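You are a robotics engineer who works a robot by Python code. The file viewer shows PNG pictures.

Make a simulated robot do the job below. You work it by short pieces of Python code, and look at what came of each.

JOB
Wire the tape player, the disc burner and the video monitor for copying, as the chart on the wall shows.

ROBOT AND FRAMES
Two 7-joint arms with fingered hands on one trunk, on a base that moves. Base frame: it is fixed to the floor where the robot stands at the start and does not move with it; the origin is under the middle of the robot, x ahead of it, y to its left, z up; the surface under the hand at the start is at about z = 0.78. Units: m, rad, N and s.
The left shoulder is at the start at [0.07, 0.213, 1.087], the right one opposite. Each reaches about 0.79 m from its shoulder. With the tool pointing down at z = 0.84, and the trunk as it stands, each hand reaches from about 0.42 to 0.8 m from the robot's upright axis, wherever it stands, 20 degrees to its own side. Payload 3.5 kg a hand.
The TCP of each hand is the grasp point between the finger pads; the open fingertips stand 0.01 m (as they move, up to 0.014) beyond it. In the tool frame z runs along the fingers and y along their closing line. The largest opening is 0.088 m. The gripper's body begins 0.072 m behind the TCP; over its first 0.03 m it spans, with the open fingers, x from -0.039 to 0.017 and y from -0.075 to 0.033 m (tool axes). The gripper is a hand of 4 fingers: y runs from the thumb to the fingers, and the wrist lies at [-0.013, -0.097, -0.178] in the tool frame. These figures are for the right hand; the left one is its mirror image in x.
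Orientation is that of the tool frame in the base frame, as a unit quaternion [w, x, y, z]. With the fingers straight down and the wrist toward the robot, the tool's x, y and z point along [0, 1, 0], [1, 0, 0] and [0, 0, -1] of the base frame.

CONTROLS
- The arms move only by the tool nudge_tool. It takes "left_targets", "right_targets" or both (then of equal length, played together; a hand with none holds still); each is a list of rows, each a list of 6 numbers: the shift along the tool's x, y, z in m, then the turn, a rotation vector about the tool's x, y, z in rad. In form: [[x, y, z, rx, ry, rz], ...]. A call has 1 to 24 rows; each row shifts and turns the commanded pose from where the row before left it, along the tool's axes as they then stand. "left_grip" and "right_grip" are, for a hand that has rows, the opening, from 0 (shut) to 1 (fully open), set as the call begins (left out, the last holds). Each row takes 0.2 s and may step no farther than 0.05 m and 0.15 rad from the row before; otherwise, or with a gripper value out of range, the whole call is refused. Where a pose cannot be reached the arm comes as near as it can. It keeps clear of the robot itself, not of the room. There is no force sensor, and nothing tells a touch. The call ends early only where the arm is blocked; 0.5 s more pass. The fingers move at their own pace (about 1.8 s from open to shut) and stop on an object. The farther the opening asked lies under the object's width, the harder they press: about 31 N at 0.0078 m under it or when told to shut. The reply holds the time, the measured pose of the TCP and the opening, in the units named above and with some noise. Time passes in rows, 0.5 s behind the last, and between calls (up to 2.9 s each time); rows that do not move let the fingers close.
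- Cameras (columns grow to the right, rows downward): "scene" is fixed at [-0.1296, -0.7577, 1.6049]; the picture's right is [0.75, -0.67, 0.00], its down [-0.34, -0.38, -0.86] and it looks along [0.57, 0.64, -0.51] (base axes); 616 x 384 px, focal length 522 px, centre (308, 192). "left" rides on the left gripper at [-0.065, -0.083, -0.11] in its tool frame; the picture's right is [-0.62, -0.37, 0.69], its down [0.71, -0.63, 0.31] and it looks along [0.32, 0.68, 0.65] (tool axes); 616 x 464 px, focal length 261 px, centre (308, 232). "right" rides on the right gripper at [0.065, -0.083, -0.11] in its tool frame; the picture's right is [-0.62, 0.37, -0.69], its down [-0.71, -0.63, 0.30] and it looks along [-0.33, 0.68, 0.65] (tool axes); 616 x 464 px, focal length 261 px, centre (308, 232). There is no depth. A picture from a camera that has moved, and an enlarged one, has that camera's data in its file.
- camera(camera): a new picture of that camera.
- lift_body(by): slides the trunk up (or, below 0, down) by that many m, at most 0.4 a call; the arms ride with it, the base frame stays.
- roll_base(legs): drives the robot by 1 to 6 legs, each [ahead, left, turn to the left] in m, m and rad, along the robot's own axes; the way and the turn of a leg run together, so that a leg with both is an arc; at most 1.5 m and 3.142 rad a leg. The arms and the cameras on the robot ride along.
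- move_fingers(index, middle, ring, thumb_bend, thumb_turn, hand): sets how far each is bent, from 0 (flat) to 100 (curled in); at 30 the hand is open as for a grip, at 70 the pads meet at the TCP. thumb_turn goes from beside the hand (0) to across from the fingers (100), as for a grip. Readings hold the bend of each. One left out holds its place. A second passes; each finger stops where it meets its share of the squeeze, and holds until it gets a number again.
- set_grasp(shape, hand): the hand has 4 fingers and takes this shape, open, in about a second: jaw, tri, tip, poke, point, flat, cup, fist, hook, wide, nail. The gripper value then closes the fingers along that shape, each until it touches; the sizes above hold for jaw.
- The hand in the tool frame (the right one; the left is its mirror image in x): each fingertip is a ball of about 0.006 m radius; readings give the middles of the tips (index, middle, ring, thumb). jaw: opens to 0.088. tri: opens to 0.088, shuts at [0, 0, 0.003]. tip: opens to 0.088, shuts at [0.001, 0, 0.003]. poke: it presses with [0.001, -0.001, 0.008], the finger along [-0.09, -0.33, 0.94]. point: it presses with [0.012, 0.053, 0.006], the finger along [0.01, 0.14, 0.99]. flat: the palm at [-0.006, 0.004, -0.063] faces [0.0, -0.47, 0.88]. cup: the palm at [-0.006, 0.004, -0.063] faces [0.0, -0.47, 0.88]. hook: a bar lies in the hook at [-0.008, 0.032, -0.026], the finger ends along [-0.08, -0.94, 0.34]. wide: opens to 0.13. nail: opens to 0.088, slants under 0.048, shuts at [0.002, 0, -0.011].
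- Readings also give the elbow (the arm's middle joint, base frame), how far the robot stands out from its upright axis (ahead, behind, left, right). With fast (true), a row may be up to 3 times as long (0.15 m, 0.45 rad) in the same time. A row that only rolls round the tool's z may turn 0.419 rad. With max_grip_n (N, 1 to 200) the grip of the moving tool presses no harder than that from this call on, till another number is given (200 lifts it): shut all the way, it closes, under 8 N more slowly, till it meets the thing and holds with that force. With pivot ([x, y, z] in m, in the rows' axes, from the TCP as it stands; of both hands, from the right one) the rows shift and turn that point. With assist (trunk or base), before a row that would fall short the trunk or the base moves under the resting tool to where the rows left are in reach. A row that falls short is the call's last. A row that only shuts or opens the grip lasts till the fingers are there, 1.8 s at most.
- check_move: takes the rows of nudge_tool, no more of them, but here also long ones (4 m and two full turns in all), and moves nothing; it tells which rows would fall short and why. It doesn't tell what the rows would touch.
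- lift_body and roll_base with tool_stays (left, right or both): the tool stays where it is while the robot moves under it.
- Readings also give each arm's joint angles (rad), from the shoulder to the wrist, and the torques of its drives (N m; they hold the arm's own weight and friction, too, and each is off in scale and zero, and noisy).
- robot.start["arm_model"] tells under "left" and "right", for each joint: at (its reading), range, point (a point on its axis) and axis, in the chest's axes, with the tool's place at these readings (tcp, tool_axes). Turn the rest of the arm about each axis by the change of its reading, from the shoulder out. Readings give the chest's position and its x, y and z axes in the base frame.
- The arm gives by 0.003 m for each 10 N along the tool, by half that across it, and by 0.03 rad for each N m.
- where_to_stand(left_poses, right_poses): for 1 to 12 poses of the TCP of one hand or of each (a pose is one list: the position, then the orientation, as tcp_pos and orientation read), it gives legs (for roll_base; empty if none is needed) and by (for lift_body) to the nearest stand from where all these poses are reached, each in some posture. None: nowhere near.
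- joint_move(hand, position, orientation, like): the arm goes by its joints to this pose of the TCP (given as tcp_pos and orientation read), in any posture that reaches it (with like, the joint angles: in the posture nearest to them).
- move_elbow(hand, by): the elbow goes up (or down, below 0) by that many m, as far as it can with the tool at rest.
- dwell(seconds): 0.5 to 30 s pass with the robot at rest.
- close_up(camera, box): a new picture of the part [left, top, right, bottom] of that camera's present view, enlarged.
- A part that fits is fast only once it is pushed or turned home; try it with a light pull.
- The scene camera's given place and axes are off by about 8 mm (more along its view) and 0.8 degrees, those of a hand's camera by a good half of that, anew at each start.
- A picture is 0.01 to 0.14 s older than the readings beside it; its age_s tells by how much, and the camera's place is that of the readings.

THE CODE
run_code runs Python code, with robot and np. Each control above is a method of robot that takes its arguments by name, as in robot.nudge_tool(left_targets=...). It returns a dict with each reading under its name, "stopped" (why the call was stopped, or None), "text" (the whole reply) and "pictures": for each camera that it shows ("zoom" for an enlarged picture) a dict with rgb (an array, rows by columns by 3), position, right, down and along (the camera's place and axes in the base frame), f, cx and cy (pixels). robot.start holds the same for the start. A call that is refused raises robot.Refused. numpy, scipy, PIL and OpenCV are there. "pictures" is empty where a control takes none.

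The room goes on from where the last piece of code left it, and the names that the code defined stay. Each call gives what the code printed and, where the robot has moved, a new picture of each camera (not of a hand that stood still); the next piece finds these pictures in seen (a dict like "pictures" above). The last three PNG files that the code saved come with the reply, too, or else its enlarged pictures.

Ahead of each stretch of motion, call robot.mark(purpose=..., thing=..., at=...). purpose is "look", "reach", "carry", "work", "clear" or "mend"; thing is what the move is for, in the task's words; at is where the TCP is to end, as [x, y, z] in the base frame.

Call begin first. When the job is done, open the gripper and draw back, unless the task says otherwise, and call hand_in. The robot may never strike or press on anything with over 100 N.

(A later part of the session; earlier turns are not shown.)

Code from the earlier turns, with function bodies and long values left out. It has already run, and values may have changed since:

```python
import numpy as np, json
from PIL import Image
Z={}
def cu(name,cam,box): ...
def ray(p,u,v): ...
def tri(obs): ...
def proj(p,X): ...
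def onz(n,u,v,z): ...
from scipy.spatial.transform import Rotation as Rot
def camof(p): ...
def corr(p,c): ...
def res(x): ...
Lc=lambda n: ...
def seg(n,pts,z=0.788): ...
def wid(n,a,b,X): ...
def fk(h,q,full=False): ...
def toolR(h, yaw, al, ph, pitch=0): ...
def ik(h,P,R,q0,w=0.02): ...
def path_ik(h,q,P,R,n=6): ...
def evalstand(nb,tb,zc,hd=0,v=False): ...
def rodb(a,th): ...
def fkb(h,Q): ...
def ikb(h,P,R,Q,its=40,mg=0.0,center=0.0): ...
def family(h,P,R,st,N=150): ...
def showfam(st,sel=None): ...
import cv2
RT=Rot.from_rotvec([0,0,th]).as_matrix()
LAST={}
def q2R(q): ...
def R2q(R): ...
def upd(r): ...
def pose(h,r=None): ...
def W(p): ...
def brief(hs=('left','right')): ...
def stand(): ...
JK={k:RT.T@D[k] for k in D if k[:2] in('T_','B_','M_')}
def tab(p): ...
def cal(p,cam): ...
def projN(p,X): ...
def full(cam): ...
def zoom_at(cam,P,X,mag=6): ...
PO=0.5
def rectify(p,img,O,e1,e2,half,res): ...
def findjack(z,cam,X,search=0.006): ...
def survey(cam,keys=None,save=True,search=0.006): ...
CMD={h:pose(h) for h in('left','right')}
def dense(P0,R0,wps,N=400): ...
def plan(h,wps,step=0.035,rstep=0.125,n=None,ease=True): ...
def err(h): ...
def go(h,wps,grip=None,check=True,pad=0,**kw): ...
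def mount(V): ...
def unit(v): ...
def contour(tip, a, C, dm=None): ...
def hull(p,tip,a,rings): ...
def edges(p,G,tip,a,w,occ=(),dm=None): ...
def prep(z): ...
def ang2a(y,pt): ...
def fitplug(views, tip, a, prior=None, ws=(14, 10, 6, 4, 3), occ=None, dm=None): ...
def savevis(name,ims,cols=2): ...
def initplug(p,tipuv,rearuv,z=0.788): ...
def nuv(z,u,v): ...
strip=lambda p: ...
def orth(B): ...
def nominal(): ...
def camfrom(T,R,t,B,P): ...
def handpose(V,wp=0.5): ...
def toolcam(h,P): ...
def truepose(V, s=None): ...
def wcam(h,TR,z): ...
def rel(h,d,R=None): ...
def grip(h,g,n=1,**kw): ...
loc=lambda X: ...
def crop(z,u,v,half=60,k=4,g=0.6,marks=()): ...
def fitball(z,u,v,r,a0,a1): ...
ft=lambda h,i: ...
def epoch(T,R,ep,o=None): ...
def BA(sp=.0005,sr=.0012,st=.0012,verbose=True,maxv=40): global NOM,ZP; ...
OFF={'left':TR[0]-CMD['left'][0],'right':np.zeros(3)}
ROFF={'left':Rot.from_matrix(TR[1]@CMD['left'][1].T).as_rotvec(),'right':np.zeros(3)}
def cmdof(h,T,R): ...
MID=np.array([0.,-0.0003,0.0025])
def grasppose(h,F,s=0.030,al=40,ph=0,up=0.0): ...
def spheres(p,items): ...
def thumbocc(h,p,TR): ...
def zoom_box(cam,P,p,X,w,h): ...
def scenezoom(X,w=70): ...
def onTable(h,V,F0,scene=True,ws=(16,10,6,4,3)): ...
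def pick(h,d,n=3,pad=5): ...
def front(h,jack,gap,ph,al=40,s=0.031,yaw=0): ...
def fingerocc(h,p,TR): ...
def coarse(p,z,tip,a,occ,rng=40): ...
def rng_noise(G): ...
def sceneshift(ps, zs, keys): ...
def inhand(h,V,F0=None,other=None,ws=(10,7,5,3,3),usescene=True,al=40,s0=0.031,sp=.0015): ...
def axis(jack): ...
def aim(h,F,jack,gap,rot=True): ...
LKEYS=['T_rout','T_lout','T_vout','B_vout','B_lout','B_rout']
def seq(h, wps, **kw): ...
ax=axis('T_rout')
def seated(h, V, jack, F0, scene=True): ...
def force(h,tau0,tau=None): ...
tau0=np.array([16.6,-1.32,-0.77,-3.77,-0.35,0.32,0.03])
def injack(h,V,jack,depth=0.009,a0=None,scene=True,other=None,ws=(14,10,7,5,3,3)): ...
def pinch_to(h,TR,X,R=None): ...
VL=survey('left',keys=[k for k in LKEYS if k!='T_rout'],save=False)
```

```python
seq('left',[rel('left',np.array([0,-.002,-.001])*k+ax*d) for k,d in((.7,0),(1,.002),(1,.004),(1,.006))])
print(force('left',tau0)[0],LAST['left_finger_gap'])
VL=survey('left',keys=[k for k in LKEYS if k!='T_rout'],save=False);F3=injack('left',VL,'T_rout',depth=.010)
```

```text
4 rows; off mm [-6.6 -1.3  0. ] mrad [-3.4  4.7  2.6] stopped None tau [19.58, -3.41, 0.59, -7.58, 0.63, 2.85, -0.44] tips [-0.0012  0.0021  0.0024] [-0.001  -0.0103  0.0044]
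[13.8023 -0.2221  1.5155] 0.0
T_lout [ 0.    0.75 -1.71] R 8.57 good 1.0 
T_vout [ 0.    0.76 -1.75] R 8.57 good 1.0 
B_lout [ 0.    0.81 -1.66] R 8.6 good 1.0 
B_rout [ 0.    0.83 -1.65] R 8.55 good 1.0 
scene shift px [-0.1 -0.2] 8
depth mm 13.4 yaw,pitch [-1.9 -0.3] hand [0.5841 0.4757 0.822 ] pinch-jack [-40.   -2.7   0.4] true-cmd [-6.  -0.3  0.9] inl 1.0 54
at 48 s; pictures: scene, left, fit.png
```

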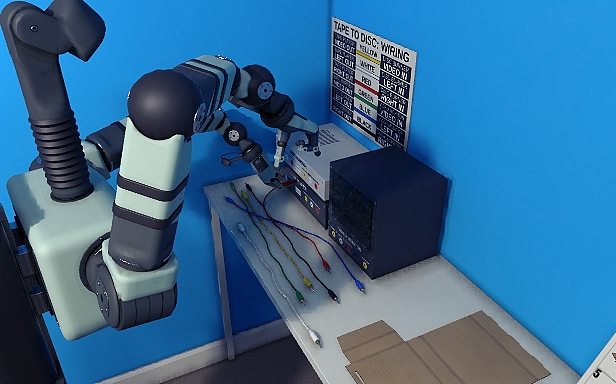

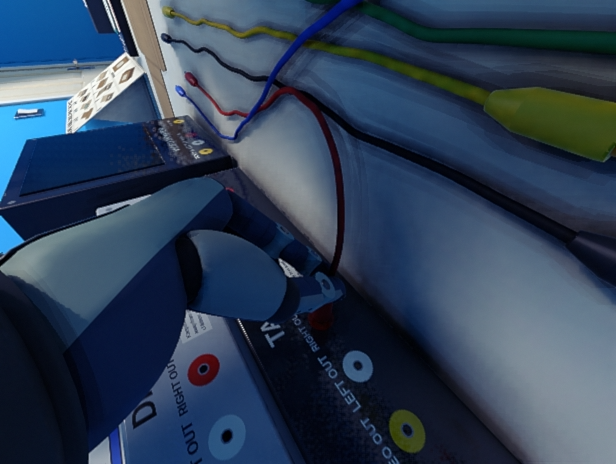

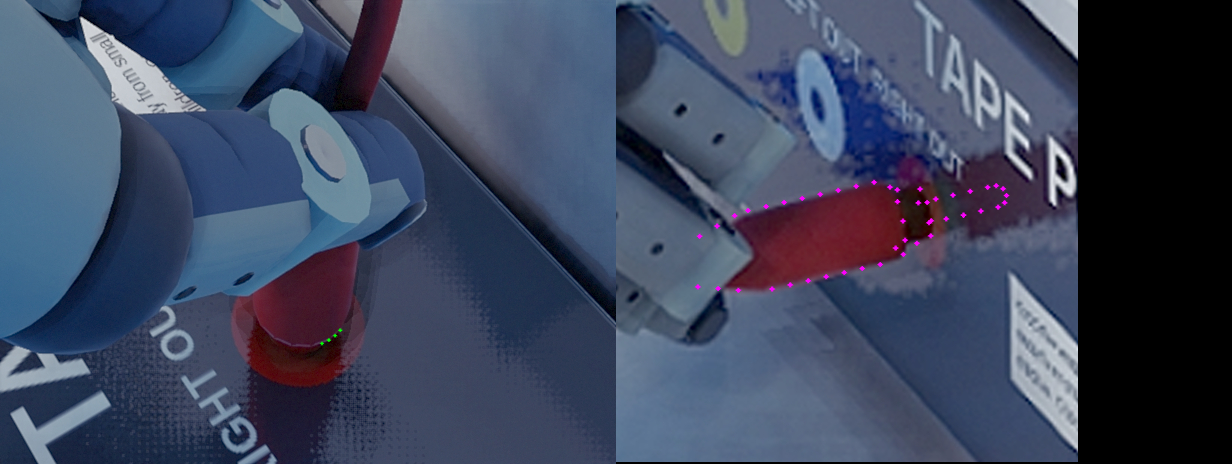

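```python
seq('left',[rel('left',ax*d) for d in(.001,.002)]);print(force('left',tau0)[0])
VL=survey('left',keys=['T_lout','T_vout','B_rout'],save=False);F3=injack('left',VL,'T_rout',depth=.0135)
seq('left',[rel('left',np.array([0,.0008,0])*k+ax*d) for k,d in((.5,-.005),(1,-.010),(1,-.0135))]);print(force('left',tau0)[0])
VL=survey('left',keys=['T_lout','T_vout','B_rout'],save=False);F3=injack('left',VL,'T_rout',depth=.0135)
```

```text
2 rows; off mm [-6.7  1.1  0.8] mrad [0.7 9.1 2.3] stopped None tau [20.3, -3.88, 1.44, -8.56, 0.69, 3.25, -0.49] tips [-0.002   0.0036  0.0031] [-0.0006 -0.0071  0.0044]
[15.929  -0.7284  2.1515]
T_lout [ 0.   -0.53  0.64] R 8.57 good 1.0 
T_vout [ 0.   -0.54  0.63] R 8.56 good 1.0 
B_rout [ 0.   -0.49  0.68] R 8.56 good 1.0 
scene shift px [-0.1 -0.3] 8
depth mm 13.5 yaw,pitch [-2.7  0.1] hand [0.5846 0.4771 0.8218] pinch-jack [-39.4  -1.3   0.2] true-cmd [-7.5  1.2  0.7] inl 1.0 54
3 rows; off mm [ 1.8 -1.1 -0.4] mrad [ 1.  -3.3 -1.5] stopped None tau [15.64, -0.86, -1.59, -3.53, -0.4, 0.19, -0.02] tips [-0.0016  0.0021  0.0033] [-0.0006 -0.0071  0.0044]
[-1.0228  0.3661  0.1094]
T_lout [ 0.    0.26 -0.38] R 8.55 good 1.0 
T_vout [ 0.    0.2  -0.39] R 8.55 good 1.0 
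B_rout [ 0.    0.33 -0.54] R 8.53 good 1.0 
scene shift px [-0.2 -0.3] 8
depth mm 13.4 yaw,pitch [-1.2 -1. ] hand [0.5801 0.4762 0.8218] pinch-jack [-43.9  -2.2   0.2] true-cmd [ 1.5 -0.5  0.7] inl 1.0 63
at 50 s; pictures: scene, left, fit.png
```

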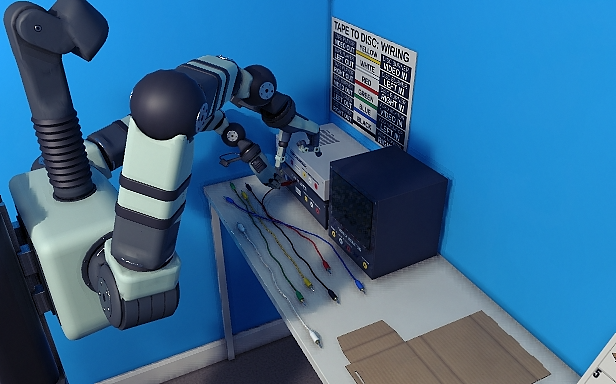

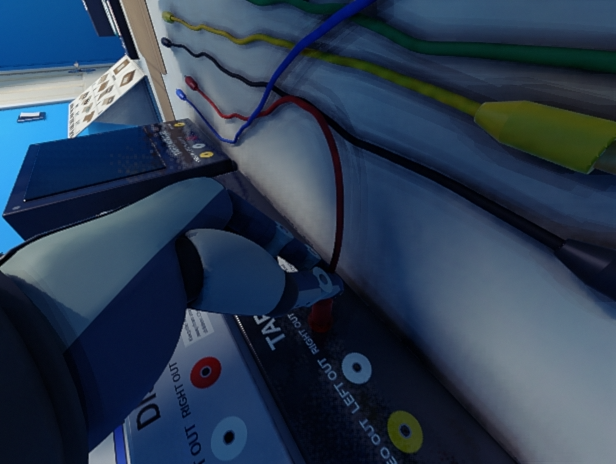

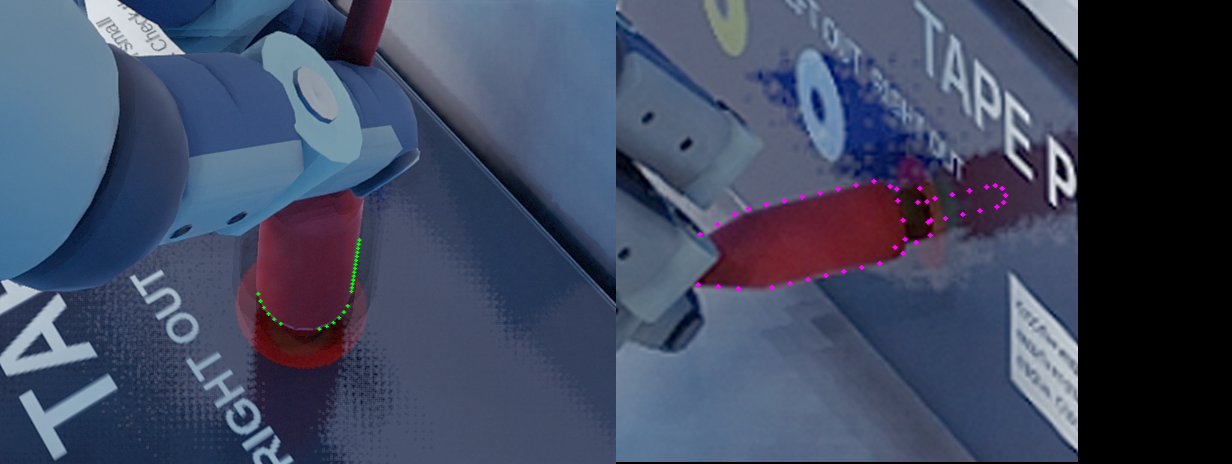

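```python
seq('left',[rel('left',ax*d) for d in(-.002,-.004)]);print(force('left',tau0)[0])
VL=survey('left',keys=['T_lout','T_vout','B_rout'],save=False);F3=injack('left',VL,'T_rout',depth=.0135)
cu('c','scene',[200,160,390,350]);savevis('g',[Z['c']['rgb']])
```

```text
2 rows; off mm [ 2.8 -1.3  0.9] mrad [ 0.7 -7.3  0.2] stopped None tau [14.36, -0.6, -2.1, -1.8, -0.77, -0.77, 0.24] tips [-0.0016  0.0021  0.0033] [-0.0006 -0.0071  0.0044]
[-6.1088 -0.0941 -1.1628]
T_lout [ 0.    0.73 -0.16] R 8.58 good 1.0 
T_vout [ 0.    0.77 -0.12] R 8.57 good 1.0 
B_rout [ 0.    0.6  -0.05] R 8.57 good 1.0 
scene shift px [-0.1 -0.2] 8
depth mm 13.2 yaw,pitch [-1.1 -2.1] hand [0.5779 0.4759 0.8232] pinch-jack [-46.2  -2.5   1.6] true-cmd [ 3.3 -0.8  2.2] inl 0.99 67
at 51 s; pictures: scene, fit.png, g.png
```

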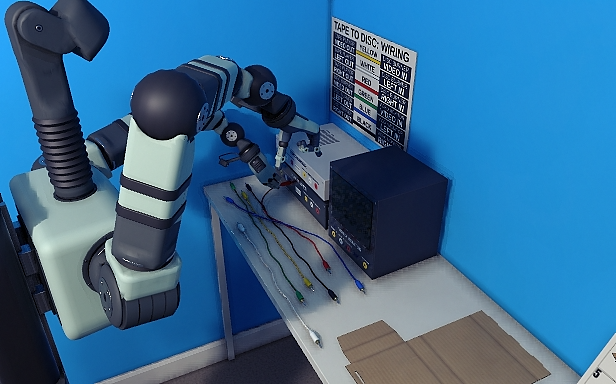

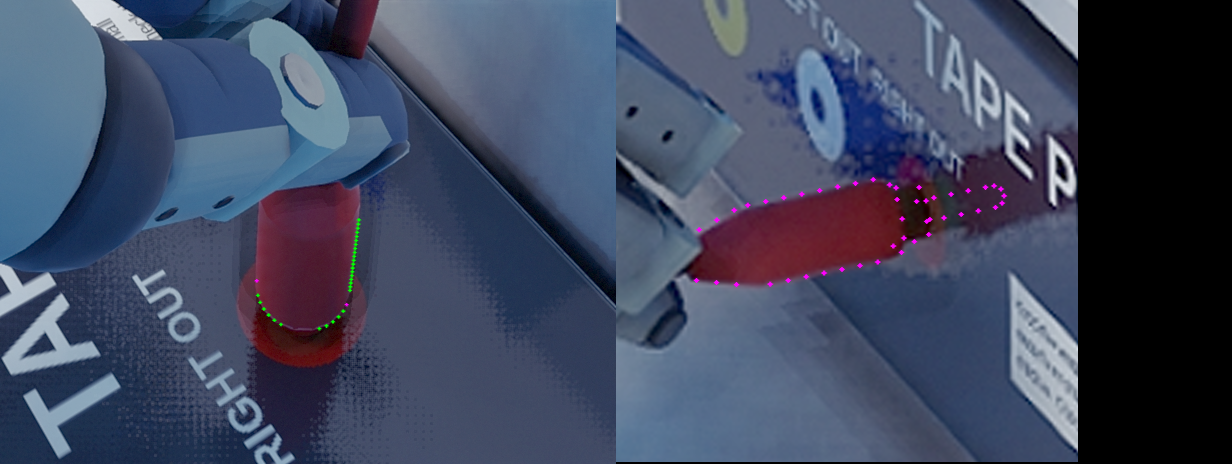

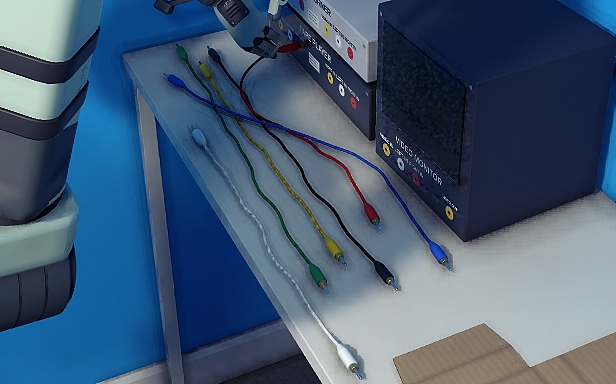

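```python
DONE=['T_rout']
def topview(p,img,n0,n1,t0,t1,z=0.782,res=0.0004,grid=0.02):
    ts=np.arange(t1,t0,-res);ns=np.arange(n1,n0,-res);Tt,Nn=np.meshgrid(ts,ns);X=np.stack([Nn,Tt,np.full_like(Nn,z)],-1)
    uv=projN(p,X)-PO;bad=((X-p['position'])@p['along'])<0.01;uv[bad]=-10
    I=cv2.remap((255*(img/255.)**.65).astype('u1'),uv[...,0].astype('f4'),uv[...,1].astype('f4'),cv2.INTER_CUBIC)
    for t in np.arange(np.ceil(t0/grid),np.floor(t1/grid)+1)*grid:
        x=int((t1-t)/res);cv2.putText(I,'%.2f'%t,(x-14,10),0,.35,(255,255,0))
        for n in np.arange(np.ceil(n0/grid),np.floor(n1/grid)+1)*grid:
            y=int((n1-n)/res);cv2.drawMarker(I,(x,y),(255,0,255),0,4);cv2.putText(I,'%.2f'%n,(0,y+4),0,.35,(255,255,0))
    return I
def scenemap(n0=.39,n1=.64,t0=-.13,t1=.65,res=.0005,z=0.782):
    out=None
    for tc in np.arange(t0+.08,t1+.08,.16):
        zs=scenezoom(np.array([(n0+n1)/2,min(tc,t1),z]),150);I=topview(cal(zs,'scene'),zs['rgb'],n0,n1,t0,t1,z,res,0.04)
        if out is None:out=I
        else:x=int((t1-(tc-.08))/res);out[:,:max(x,0)]=I[:,:max(x,0)]
    return out
Image.fromarray(scenemap()).save('map.png')
P=full('left');Image.fromarray(topview(wcam('left',F3['TR'],P),P['rgb'],.43,.60,.34,.58,res=.0003)).save('map2.png')
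```

```text
at 51 s; pictures: map.png, map2.png
```

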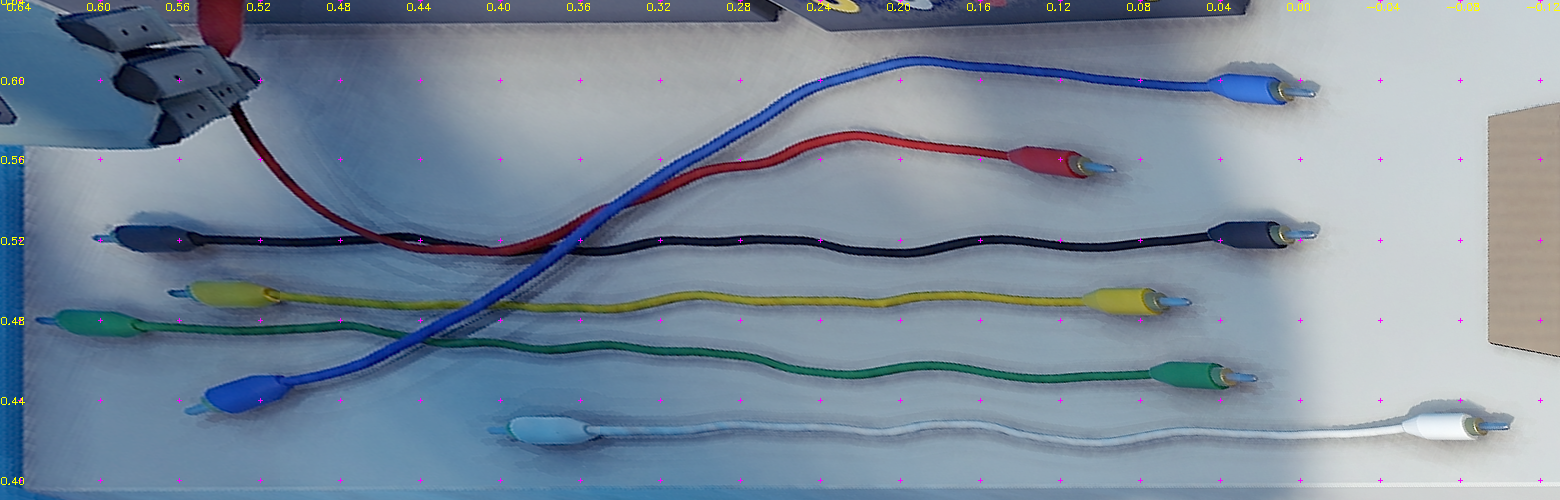

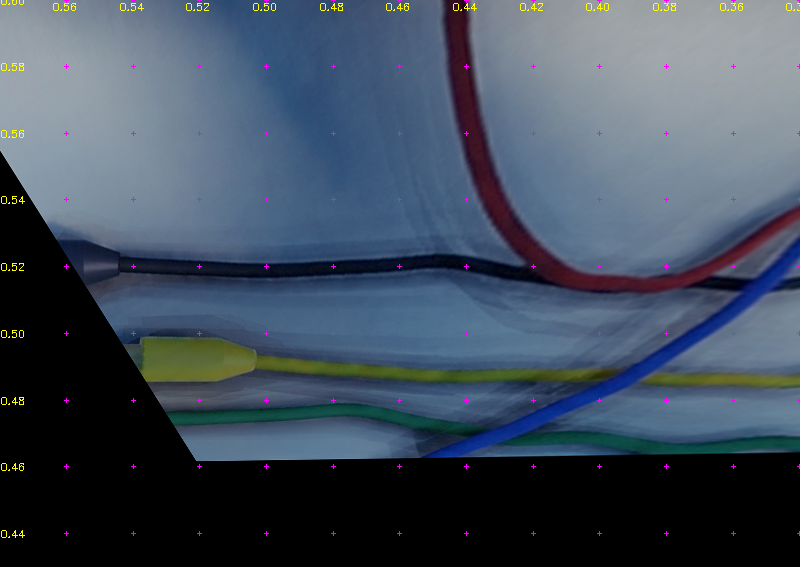

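```python
PINK=np.array([-.0008,-.0018,.0035])   # where a pinched cord lies (left hand; x mirrored for the right)
SK=0.0555
def pk(h):return PINK*[1 if h=='left' else -1,1,1]
def cordpose(h,F,up=0.0,side=0.0,al=40,ph=0):
    a=F['a'];R=toolR(h,np.degrees(np.arctan2(a[1],a[0])),al,ph);c=F['tip']-SK*a;T=c-R@pk(h)+side*R[:,1];T[2]=0.7886+up
    return T,R
Fy=dict(tip=np.array([0.4912,0.5568,0.786]),a=unit([.0074,1,0]))
T,R=cordpose('left',Fy,up=0.017,side=0.001)
robot.mark(purpose="clear",thing="red plug",at=W(CMD['left'][0]+[-.003,0,.02]))
seq('left',[rel('left',[.003,0,0])]*2,left_grip=0.12)
robot.mark(purpose="reach",thing="yellow cable's left plug",at=W(cordpose('left',Fy)[0]))
r=go('left',[rel('left',[-.004,.001,.016]),cmdof('left',[0.535,0.50,0.842],toolR('left',45,40,6)),cmdof('left',T+[0.004,0,.012],toolR('left',82,40,1)),cmdof('left',T,R)],step=0.025);brief(['left'])
V=survey('left',keys=[k for k in LKEYS if k not in DONE],save=False);F=onTable('left',V,Fy)
cu('a','left',[255,190,415,310]);savevis('g',[(255*(Z['a']['rgb']/255.)**.55).astype('u1')])
```

```text
2 rows; off mm [-1.3 -1.9  1.6] mrad [ 0.2 -1.7  0.5] stopped None tau [15.41, -0.77, -0.92, -3.77, -0.29, 0.28, 0.04] tips [-0.0004  0.0127  0.0033] [ 0.0002 -0.0128  0.0023]
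15 rows; off mm [-0.5 -1.1  2.1] mrad [ 0.6 -4.8  3.7] stopped None | []
t 55.7 stopped None base [-0.0045  0.0723] 9.33 out [0.597, 0.265, 0.357, 0.318] chest z 1.0878
left [0.4931 0.4985 0.8059] gap 0.0112 q [2.08, -0.204, -0.241, 1.834, 0.265, 0.469, -0.208] elb [0.2995 0.28   1.2047] 
   tips [[0.0003, 0.0109, 0.0027], [0.0071, -0.0035, -0.0394], [0.0209, -0.0062, -0.0463], [0.0, -0.0122, 0.0024]] [65.0, 93.0, 95.0, 65.0, 100.0]
T_lout [ 0.   -1.55  0.45] R 8.56 good 1.0 
T_vout [ 0.   -0.68 -6.18] R 8.84 good 0.42 BAD
B_vout [ 0.    2.27 -1.68] R 7.81 good 0.53 BAD
B_lout [ 0.   -1.53  0.11] R 8.54 good 0.78 
B_rout [ 0.   -1.29  0.11] R 8.54 good 1.0 
plug [0.4913 0.5571 0.7858] yaw 89.2 inl 0.43 pinch->plug mm [ -1.8  25.3 -16.8] true-cmd [-0.6 -0.5  0.9]
at 56 s; pictures: scene, left, fit.png, g.png
```

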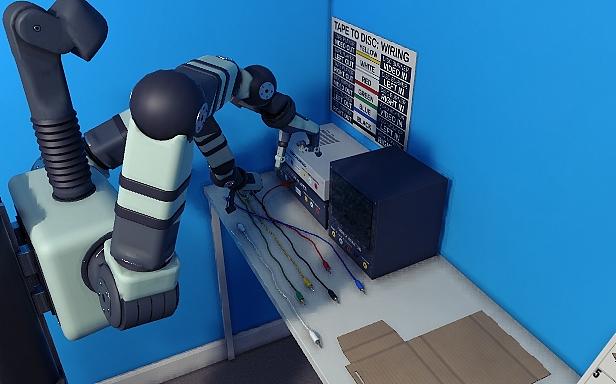

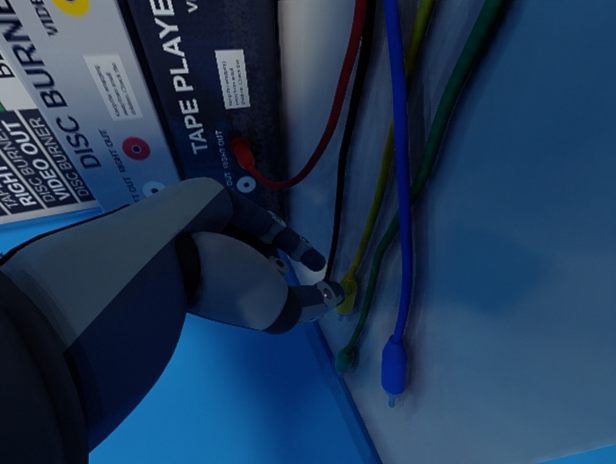

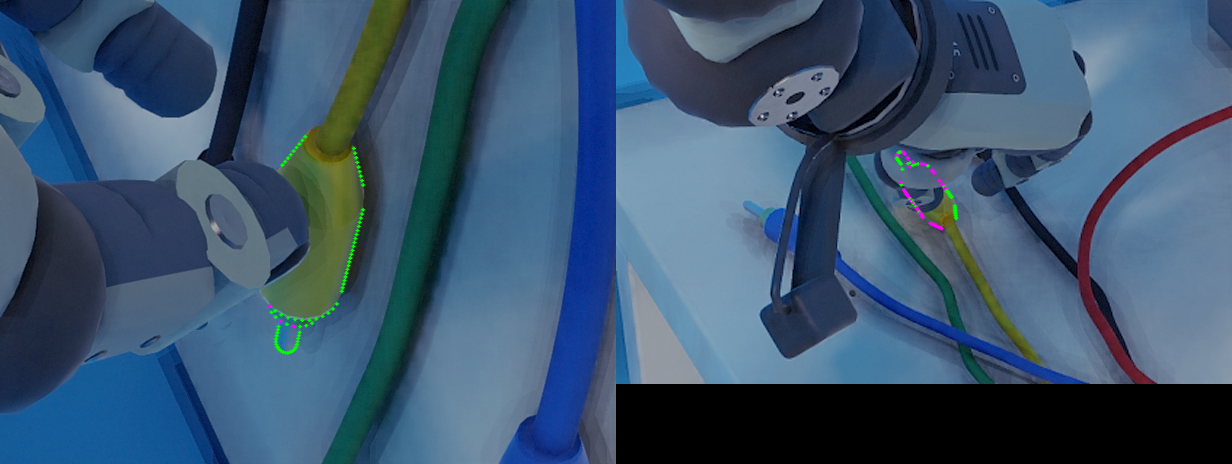

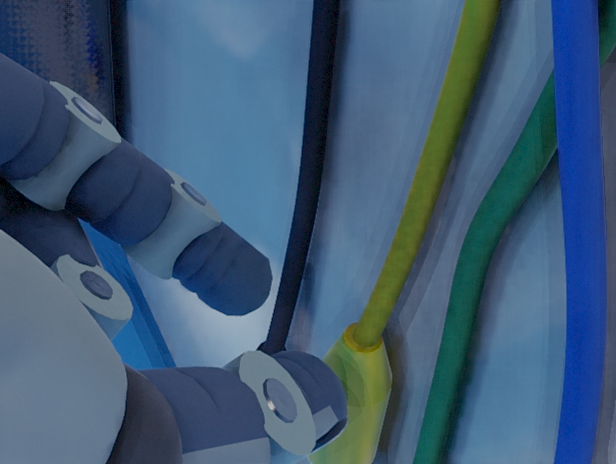

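```python
def descend(h,F,side=0.001,dz=0.0,n=3,**kw):
    T,R=cordpose(h,F,side=side,**kw);d=T-F['TR'][0]+[0,0,dz];print('descend',np.round(d*1000,1))
    go(h,[(CMD[h][0]+d,R@F['TR'][1].T@CMD[h][1])],n=n);print(pose(h)[0],ft(h,0),ft(h,3))
descend('left',F)
cu('a','left',[265,215,385,305])
grip('left',0,n=4,max_grip_n=10);print(LAST['left_finger_gap'],ft('left',0),ft('left',3),pose('left')[0])
cu('b','left',[265,235,385,325]);savevis('g',[(255*(Z[k]['rgb']/255.)**.55).astype('u1') for k in'ab'])
```

```text
descend [  0.4   0.7 -16.1]
3 rows; off mm [-0.8  0.7  2.3] mrad [ 1.4 -2.1 -1.7] stopped None | []
[0.4931 0.5011 0.79  ] [0.0003 0.0109 0.0027] [ 0.     -0.0122  0.0024]
0.0 [-0.0009  0.0045  0.0048] [-0.0002 -0.0043  0.0041] [0.493  0.5006 0.7903]
at 58 s; pictures: scene, left, g.png
```

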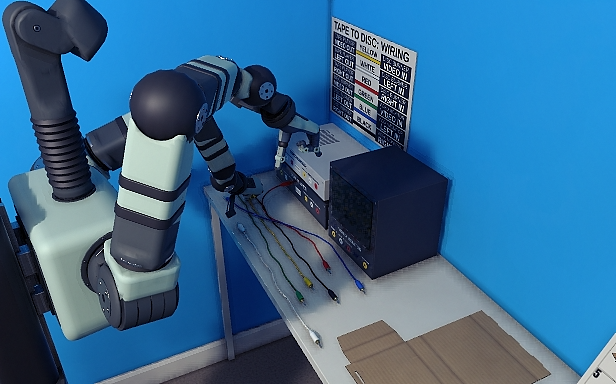

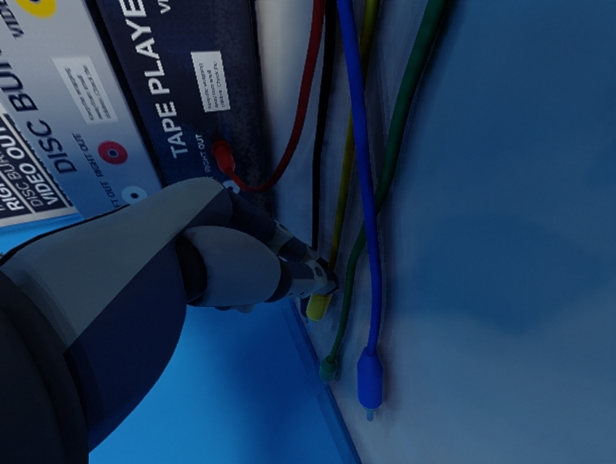

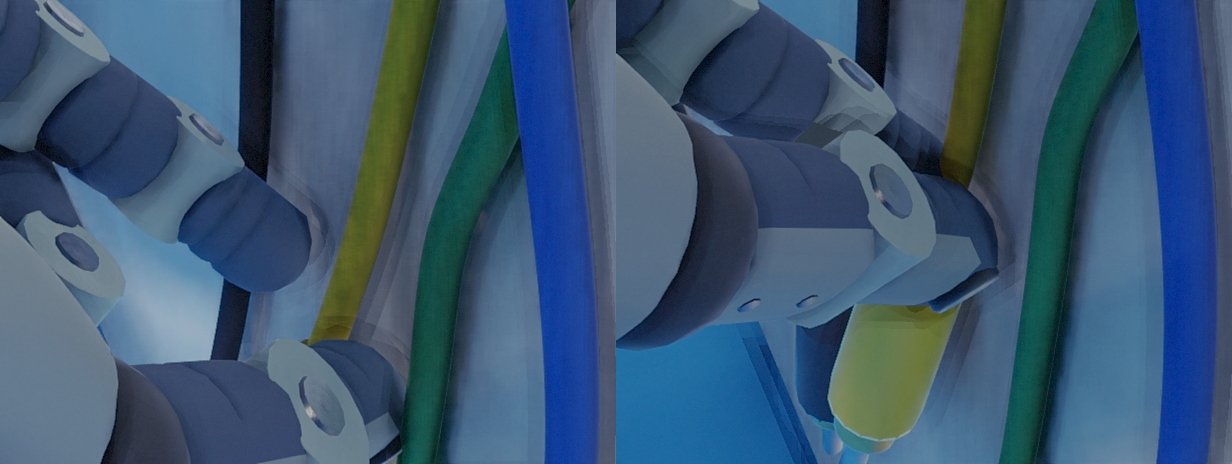

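```python
robot.mark(purpose="carry",thing="yellow plug to the tape player's VIDEO OUT",at=W(JK['T_vout']+[-.072,0,.003]))
go('left',[rel('left',[.002,.001,.012]),rel('left',[.008,.004,.028],Rot.from_rotvec([0,0,-.15]).as_matrix()@CMD['left'][1])],n=4);print(LAST['left_finger_gap'],ft('left',0),ft('left',3))
def cordfit(h,V,F0=None,usescene=True,other=None,ws=(16,10,7,5,3,3),sp=.002,jack=None,rng=40):
    TR=truepose(V);sg=1 if h=='left' else -1;m=TR[0]+TR[1]@pk(h)
    if F0 is None:a=TR[1]@np.array([sg*np.cos(np.radians(40)),0,np.sin(np.radians(40))]);tip=m+SK*a
    else:a=TR[1]@F0['al'];tip=TR[0]+TR[1]@F0['tl']
    P=full(h);z=zoom_box(h,P,wcam(h,TR,P),tip-0.028*a,110,83);p=wcam(h,TR,z);vs=[(p,z)];oc=[thumbocc(h,p,TR)]
    if rng:
        d=coarse(p,z,tip,a,oc[0],rng=rng);a=unit(tip-0.02*a+d-(tip-SK*a));tip=tip+d*1.4
    if usescene:
        zs=scenezoom(tip-0.012*a,90);ps=sceneshift(cal(zs,'scene'),zs,[k for k in JK if k not in DONE and k!=jack]);vs.append((ps,zs));oc.append(fingerocc(h,ps,TR)+thumbocc(h,ps,TR)*(h=='right'))
    if other is not None:
        o=other['cam'];TO=truepose(other);Po=full(o);zo=zoom_box(o,Po,wcam(o,TO,Po),tip-0.02*a,103,78);po=wcam(o,TO,zo);vs.append((po,zo));oc.append(fingerocc(h,po,TR))
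    def prior(t,a):d=m-t;return np.r_[(d-(d@a)*a)/sp,(d@a+SK)/.002]
    F=fitplug(vs,tip,a,ws=ws,occ=oc,prior=prior);F['TR']=TR;F['tl']=TR[1].T@(F['tip']-TR[0]);F['al']=TR[1].T@F['a'];F['vs']=vs
    print('tip',F['tip'],'yaw,pitch',np.round(np.degrees([np.arctan2(F['a'][1],F['a'][0]),np.arcsin(F['a'][2])]),1),'in tool',F['tl'],F['al'],'tilt',round(np.degrees(np.arctan2(F['al'][2],sg*F['al'][0])),1),'s',round((F['tip']-m)@F['a'],4),'off axis',np.round(prior(F['tip'],F['a'])[:3]*sp*1000,1),'inl',round(F['inl'],2),F['n'])
    if jack:print('jack-tip mm',np.round((JK[jack]-F['tip'])*1000,2))
    ims=[F['vis'][0]]
    for (pp,zz) in vs[1:]:
        u,v=projN(pp,F['tip']-0.015*F['a']);X=contour(F['tip'],F['a'],pp['position'])[0];ims.append(crop(zz,u,v,77,3,marks=[(*q,.15) for q in projN(pp,X)[::3]]+[(*projN(pp,JK[k]),.6) for k in JK]))
    savevis('fit',ims,3);return F
V=survey('left',keys=[k for k in LKEYS if k not in DONE],save=False);F=cordfit('left',V,usescene=False)
```

```text
4 rows; off mm [0.2 0.  1. ] mrad [ 4.8 -1.9 -3.1] stopped None | []
0.0 [-0.0023  0.0011  0.0028] [ 0.0045 -0.0005  0.0023]
T_lout [ 0.   -0.18 -0.37] R 8.59 good 0.93 
T_vout [ 0.   -6.   -6.15] R 8.23 good 0.42 BAD
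B_vout [ 0.   -1.92  3.42] R 7.6 good 0.47 BAD
B_lout [ 0.    4.83 -5.56] R 7.81 good 0.57 BAD
B_rout [ 0.   -0.11 -0.3 ] R 8.58 good 1.0 
tip [0.5086 0.5618 0.8078] yaw,pitch [81.2 -5.4] in tool [ 0.0382 -0.0034  0.0439] [ 0.6996 -0.0155  0.7144] tilt 45.6 s 0.0562 off axis [ 0.7 -0.1  0.4] inl 0.42 45
at 60 s; pictures: scene, left, fit.png
```

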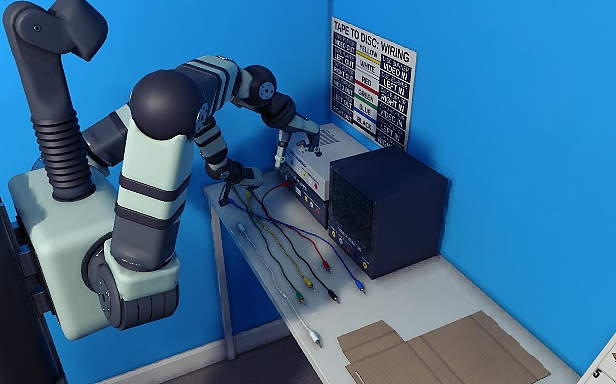

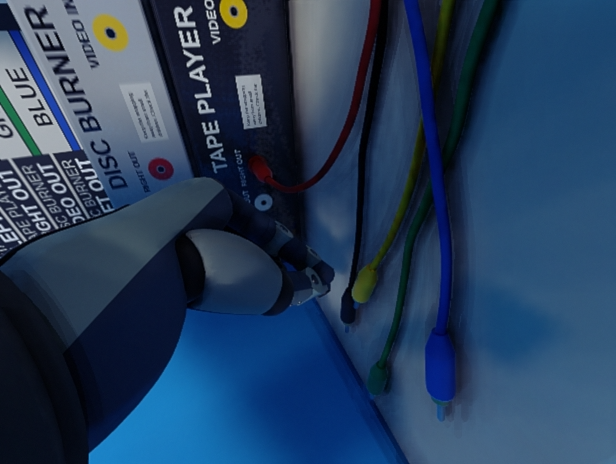

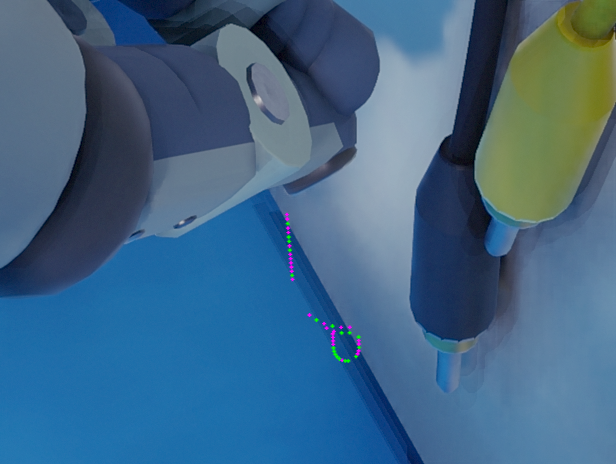

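```python
TR=truepose(V);cu('a','left',[320,235,440,325]);p=wcam('left',TR,Z['a']);z0=F['vs'][0]
A=onz(z0[0],497,252,.786);B=onz(z0[0],590,22,.786);print(A,B,np.linalg.norm(A-B))
Fy=dict(tip=A,a=unit(A-B));F=onTable('left',V,Fy,scene=False)
P=full('left');Image.fromarray(topview(wcam('left',TR,P),P['rgb'],.42,.56,.44,.63,res=.00025,grid=0.01*2)).save('map2.png')
```

```text
[0.5095 0.5541 0.786 ] [0.4965 0.5046 0.786 ] 0.0512230986106329
plug [0.5103 0.5545 0.7858] yaw 75.1 inl 0.96 pinch->plug mm [  0.1  18.5 -28.8] true-cmd [0.3 0.1 1. ]
at 60 s; pictures: fit.png, map2.png
```

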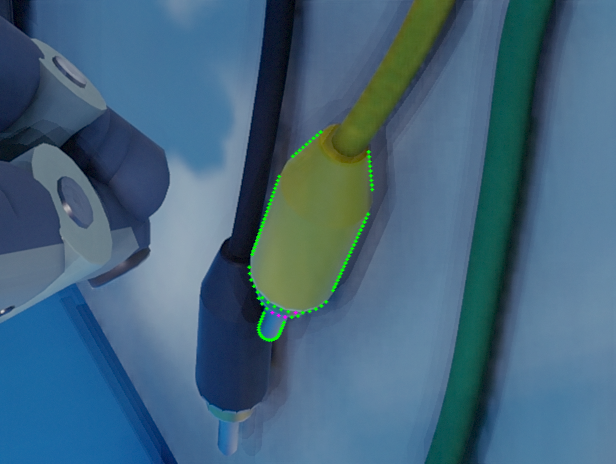

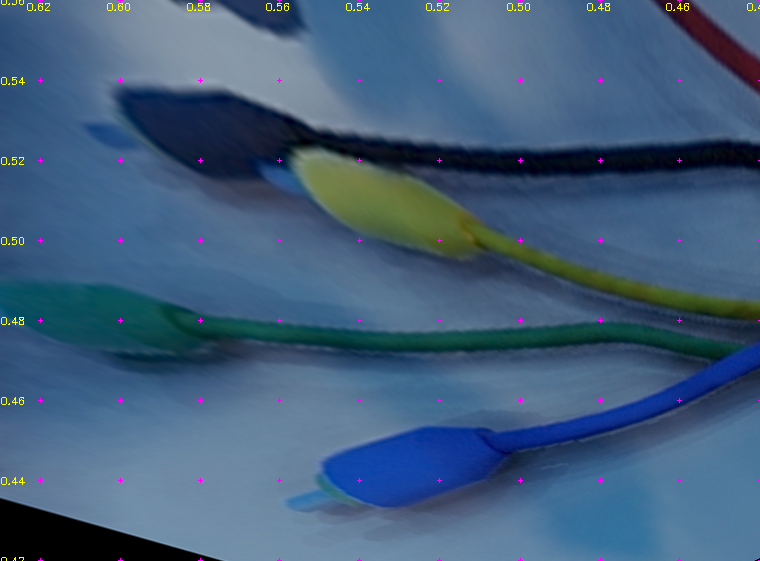

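```python
SB=0.034
def bodypose(h,F,up=0.0,side=0.0,al=40,ph=0,s=None):
    a=F['a'];R=toolR(h,np.degrees(np.arctan2(a[1],a[0])),al,ph);c=F['tip']-(s or SB)*a;T=c-R@MID+side*R[:,1];T[2]=0.7882+up
    return T,R
def delta(h,TR,T,R):return CMD[h][0]+(T-TR[0]),R@TR[1].T@CMD[h][1]
Fy=F;T,R=bodypose('left',Fy,up=0.014,side=-0.0025)
robot.mark(purpose="mend",thing="yellow cable's left plug",at=W(bodypose('left',Fy)[0]))
go('left',[delta('left',Fy['TR'],T,R)],grip=0.205,n=3,max_grip_n=7);print(ft('left',0),ft('left',3),LAST['left_finger_gap'])
V=survey('left',keys=['T_lout','B_rout','B_lout','T_vin','B_vin'],save=False);F=onTable('left',V,Fy,scene=False)
```

```text
3 rows; off mm [-0.1 -1.6 -0.3] mrad [ 6.3 -0.8  2. ] stopped None | []
[-0.0002  0.014   0.0041] [-0.0006 -0.015   0.0017] 0.0169
T_lout [ 0.   -0.22 -0.82] R 8.44 good 0.67 
B_rout [ 0.   -0.01 -0.84] R 8.57 good 1.0 
B_lout [ 0.   -5.34  5.95] R 7.56 good 0.52 BAD
B_vin [ 0.   -0.01 -0.7 ] R 8.56 good 1.0 
plug [0.5086 0.5533 0.7867] yaw 75.2 inl 0.94 pinch->plug mm [  1.9   1.7 -13.1] true-cmd [-0.1 -0.5  0.5]
at 61 s; pictures: scene, left, fit.png
```

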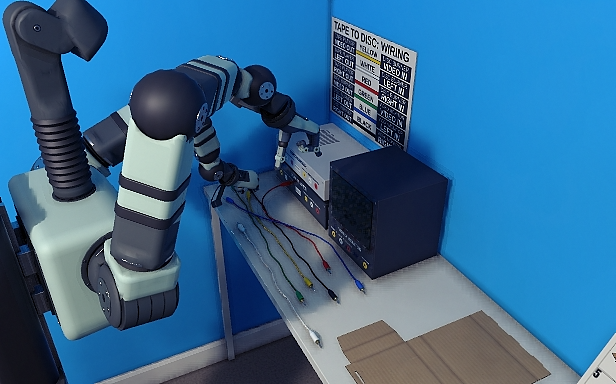

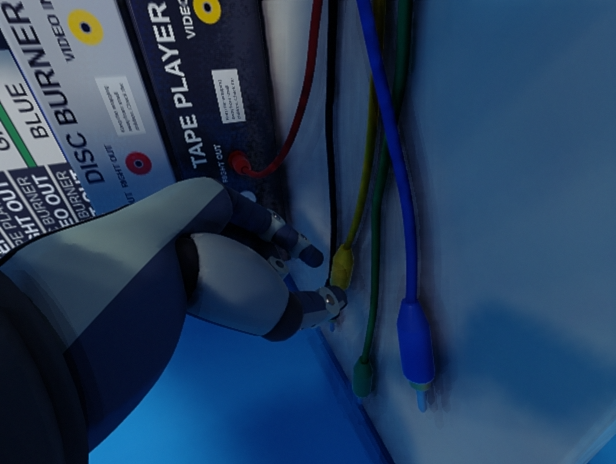

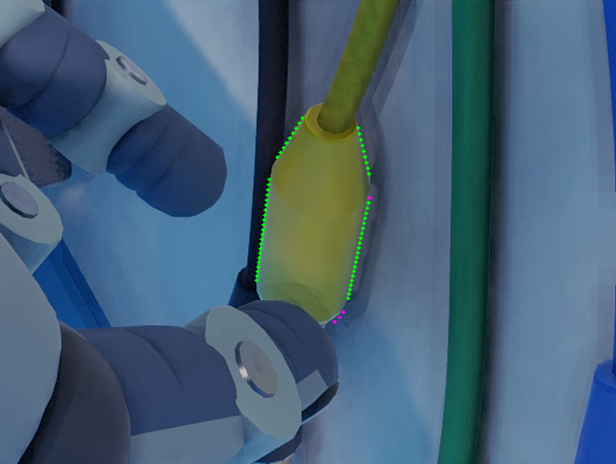

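```python
def pickbody(h,F,side=0.0,n=3,dz=0.0,**kw):
    T,R=bodypose(h,F,side=side,**kw);T[2]+=dz;print('descend',np.round((T-F['TR'][0])*1000,1))
    go(h,[delta(h,F['TR'],T,R)],n=n);print(pose(h)[0],ft(h,0),ft(h,3))
    cu('a',h,[265,215,385,305] if h=='left' else [231,215,351,305])
    grip(h,0,n=5,max_grip_n=7);print('gap',LAST[h+'_finger_gap'],ft(h,0),ft(h,3),pose(h)[0])
    cu('b',h,[265,215,385,305] if h=='left' else [231,215,351,305]);savevis('g',[(255*(Z[k]['rgb']/255.)**.55).astype('u1') for k in'ab'])
F['tip']=np.array([.5099,.5543,.786]);pickbody('left',F,side=-0.002)
```

```text
descend [  0.5   0.3 -13.5]
3 rows; off mm [-0.1 -0.   2.1] mrad [-3.1 -4.6  4.1] stopped None | []
[0.4991 0.5208 0.7898] [-0.0002  0.014   0.0041] [-0.0006 -0.015   0.0017]
gap 0.0062 [-0.001   0.0089  0.0043] [ 0.0006 -0.0111  0.0023] [0.4988 0.5205 0.79  ]
at 64 s; pictures: scene, left, g.png
```

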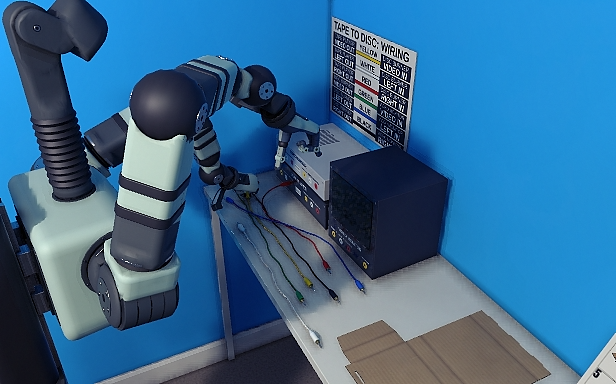

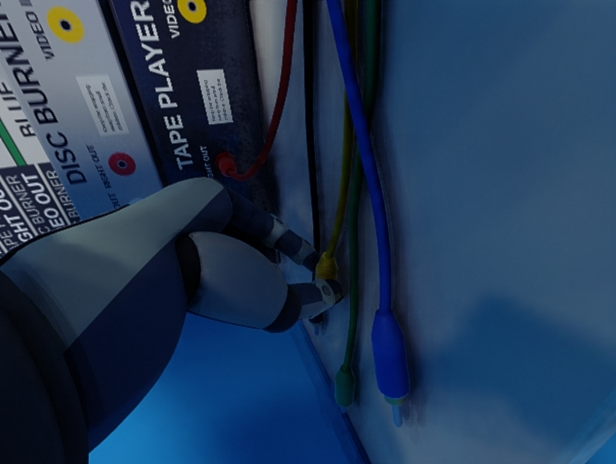

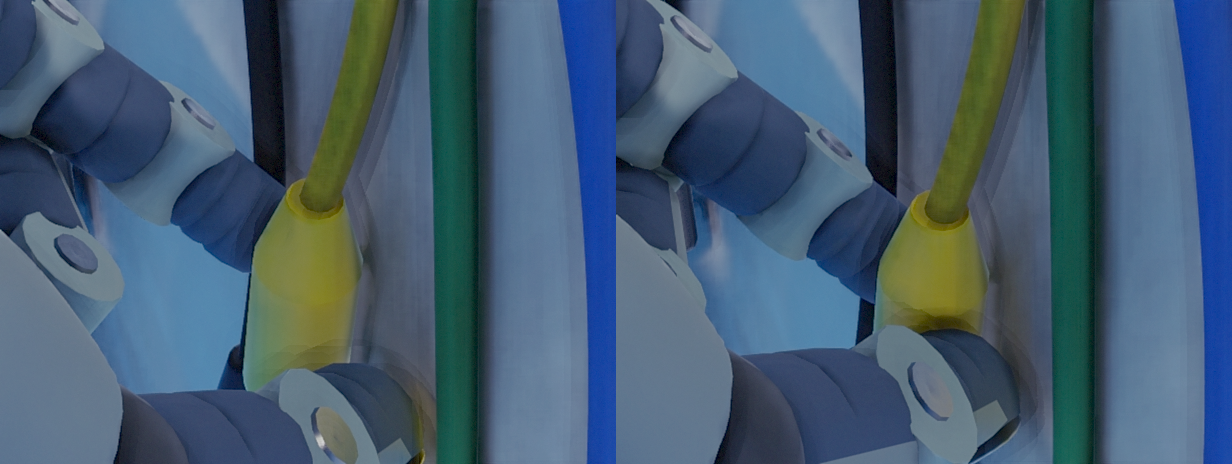

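```python
def armpts(h,q):
    T,A,pts,axs=fk(h,q,True);c=RT.T@np.array(LAST['chest position']);Cx=RT.T@np.array(LAST['chest axes']).T
    sg=1 if h=='left' else -1
    return dict(elb=c+Cx@pts[3],j5=c+Cx@pts[4],wr=c+Cx@pts[5],j7=c+Cx@pts[6],cam=c+Cx@(T+A@[-.065*sg,-.083,-.11]),tcp=c+Cx@T)
hd=np.radians(9.33);la=np.array([-np.sin(hd),np.cos(hd),0]);b=np.array([-0.0045,0.0723,0])
for q,o in(([1.792,0.258,-0.592,0.89,-1.229,-0.122,-1.637],0.482),([2.964,-0.068,-1.063,1.918,-0.899,-0.557,-0.278],None)):
    print({k:(np.round(v,3),round((v-b)@la,3)) for k,v in armpts('left',q).items()},o)
def simpath(h,wps,**kw):
    rows,out=plan(h,wps,**kw);c=RT.T@np.array(LAST['chest position']);Cx=RT.T@np.array(LAST['chest axes']).T;q=np.array(LAST[h+'_joint angles']);res=[]
    for p,R in out:
        Q,e,_=ikb(h,(Cx.T@(p-c))[None],(Cx.T@R)[None],q[None],its=12);q=Q[0];res.append((armpts(h,q),e[0],q))
    print('max t',{k:round(max(r[0][k][1] for r in res),3) for k in res[0][0]},'min cam z',round(min(r[0]['cam'][2] for r in res),3),'err',round(max(r[1] for r in res),4),'q end',np.round(q,2))
    print(robot.check_move(**{h+'_targets':rows})['text'].split('\n')[0]);return res
T,R=front('left','T_vout',0.014,30,s=SB)
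OFF['left']=np.array([0,0,.0015]);ROFF['left']=np.array([0.001,-.004,0.001])
wps=[rel('left',[0.002,0,.015]),cmdof('left',[0.53,0.532,0.822],toolR('left',50,40,14)),cmdof('left',[0.558,0.545,0.824],toolR('left',15,40,27)),cmdof('left',T,R)]
simpath('left',wps,step=0.025);
```

```text
{'elb': (array([0.289, 0.426, 1.126]), np.float64(0.301)), 'j5': (array([0.426, 0.575, 1.031]), np.float64(0.427)), 'wr': (array([0.469, 0.542, 0.984]), np.float64(0.386)), 'j7': (array([0.498, 0.516, 0.945]), np.float64(0.357)), 'cam': (array([0.454, 0.55 , 0.882]), np.float64(0.397)), 'tcp': (array([0.574, 0.477, 0.823]), np.float64(0.306))} 0.482
{'elb': (array([0.093, 0.306, 1.377]), np.float64(0.214)), 'j5': (array([0.158, 0.513, 1.324]), np.float64(0.409)), 'wr': (array([0.221, 0.534, 1.297]), np.float64(0.419)), 'j7': (array([0.254, 0.54 , 1.253]), np.float64(0.42)), 'cam': (array([0.248, 0.46 , 1.229]), np.float64(0.342)), 'tcp': (array([0.319, 0.538, 1.119]), np.float64(0.407))} None
max t {'elb': np.float64(0.419), 'j5': np.float64(0.579), 'wr': np.float64(0.562), 'j7': np.float64(0.55), 'cam': np.float64(0.601), 'tcp': np.float64(0.55)} min cam z 0.846 err 0.0 q end [ 1.78  0.22 -0.75  0.86 -1.09 -0.12 -1.73]
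every row is in reach
at 64 s; pictures: scene
```

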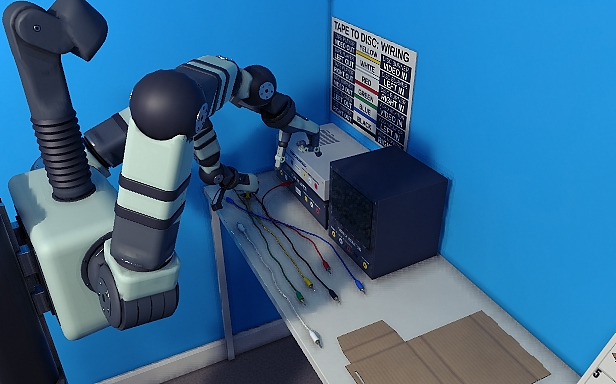

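```python
robot.mark(purpose="carry",thing="yellow plug to the tape player's VIDEO OUT",at=W(T))
go('left',wps,step=0.025);brief(['left']);print({k:np.round(v,3) for k,v in armpts('left',LAST['left_joint angles']).items()})
VL=survey('left',keys=[k for k in LKEYS if k not in DONE],save=False);tau0=np.array(LAST['left_joint torques'])
F=inhand('left',VL,s0=SB);print((JK['T_vout']-F['tip'])*1000)
cu('c','scene',[200,140,390,330]);savevis('g',[Z['c']['rgb']])
```

```text
13 rows; off mm [1.6 0.2 1.3] mrad [ 2.3 -6.2  3.5] stopped None | []
t 67.6 stopped None base [-0.0045  0.0723] 9.33 out [0.668, 0.265, 0.482, 0.317] chest z 1.0879
left [0.5774 0.5501 0.821 ] gap 0.0074 q [1.803, 0.201, -0.754, 0.915, -1.08, -0.101, -1.754] elb [0.2936 0.4147 1.1311] 
   tips [[-0.001, 0.0089, 0.0043], [0.0075, -0.0028, -0.0465], [0.0204, -0.0044, -0.0526], [0.0006, -0.0111, 0.0023]] [66.0, 98.0, 99.0, 66.0, 100.0]
{'elb': array([0.296, 0.415, 1.133]), 'j5': array([0.427, 0.577, 1.051]), 'wr': array([0.47 , 0.56 , 0.995]), 'j7': array([0.498, 0.549, 0.95 ]), 'cam': array([0.454, 0.599, 0.9  ]), 'tcp': array([0.575, 0.549, 0.822])}
T_lout [ 0.   -3.29 -1.16] R 8.5 good 0.61 
T_vout [ 0.   -0.46  0.46] R 8.55 good 0.82 
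B_vout [ 0.   -0.58  0.32] R 8.54 good 1.0 
B_lout [ 0.   -0.53  0.26] R 8.59 good 0.85 
B_rout [ 0.    1.3  -2.85] R 8.36 good 0.69 
scene shift px [-0.1 -0.1] 8
tip [0.6113 0.5581 0.8165] yaw,pitch [ 7.4 -0.3] in tool [ 0.0219 -0.004   0.0282] [ 0.7143 -0.1043  0.692 ] s 0.0333 off axis [ 0.1 -0.8  2.4] inl 1.0 27
[13.9187 -7.094   3.3945]
at 68 s; pictures: scene, left, fit.png, g.png
```

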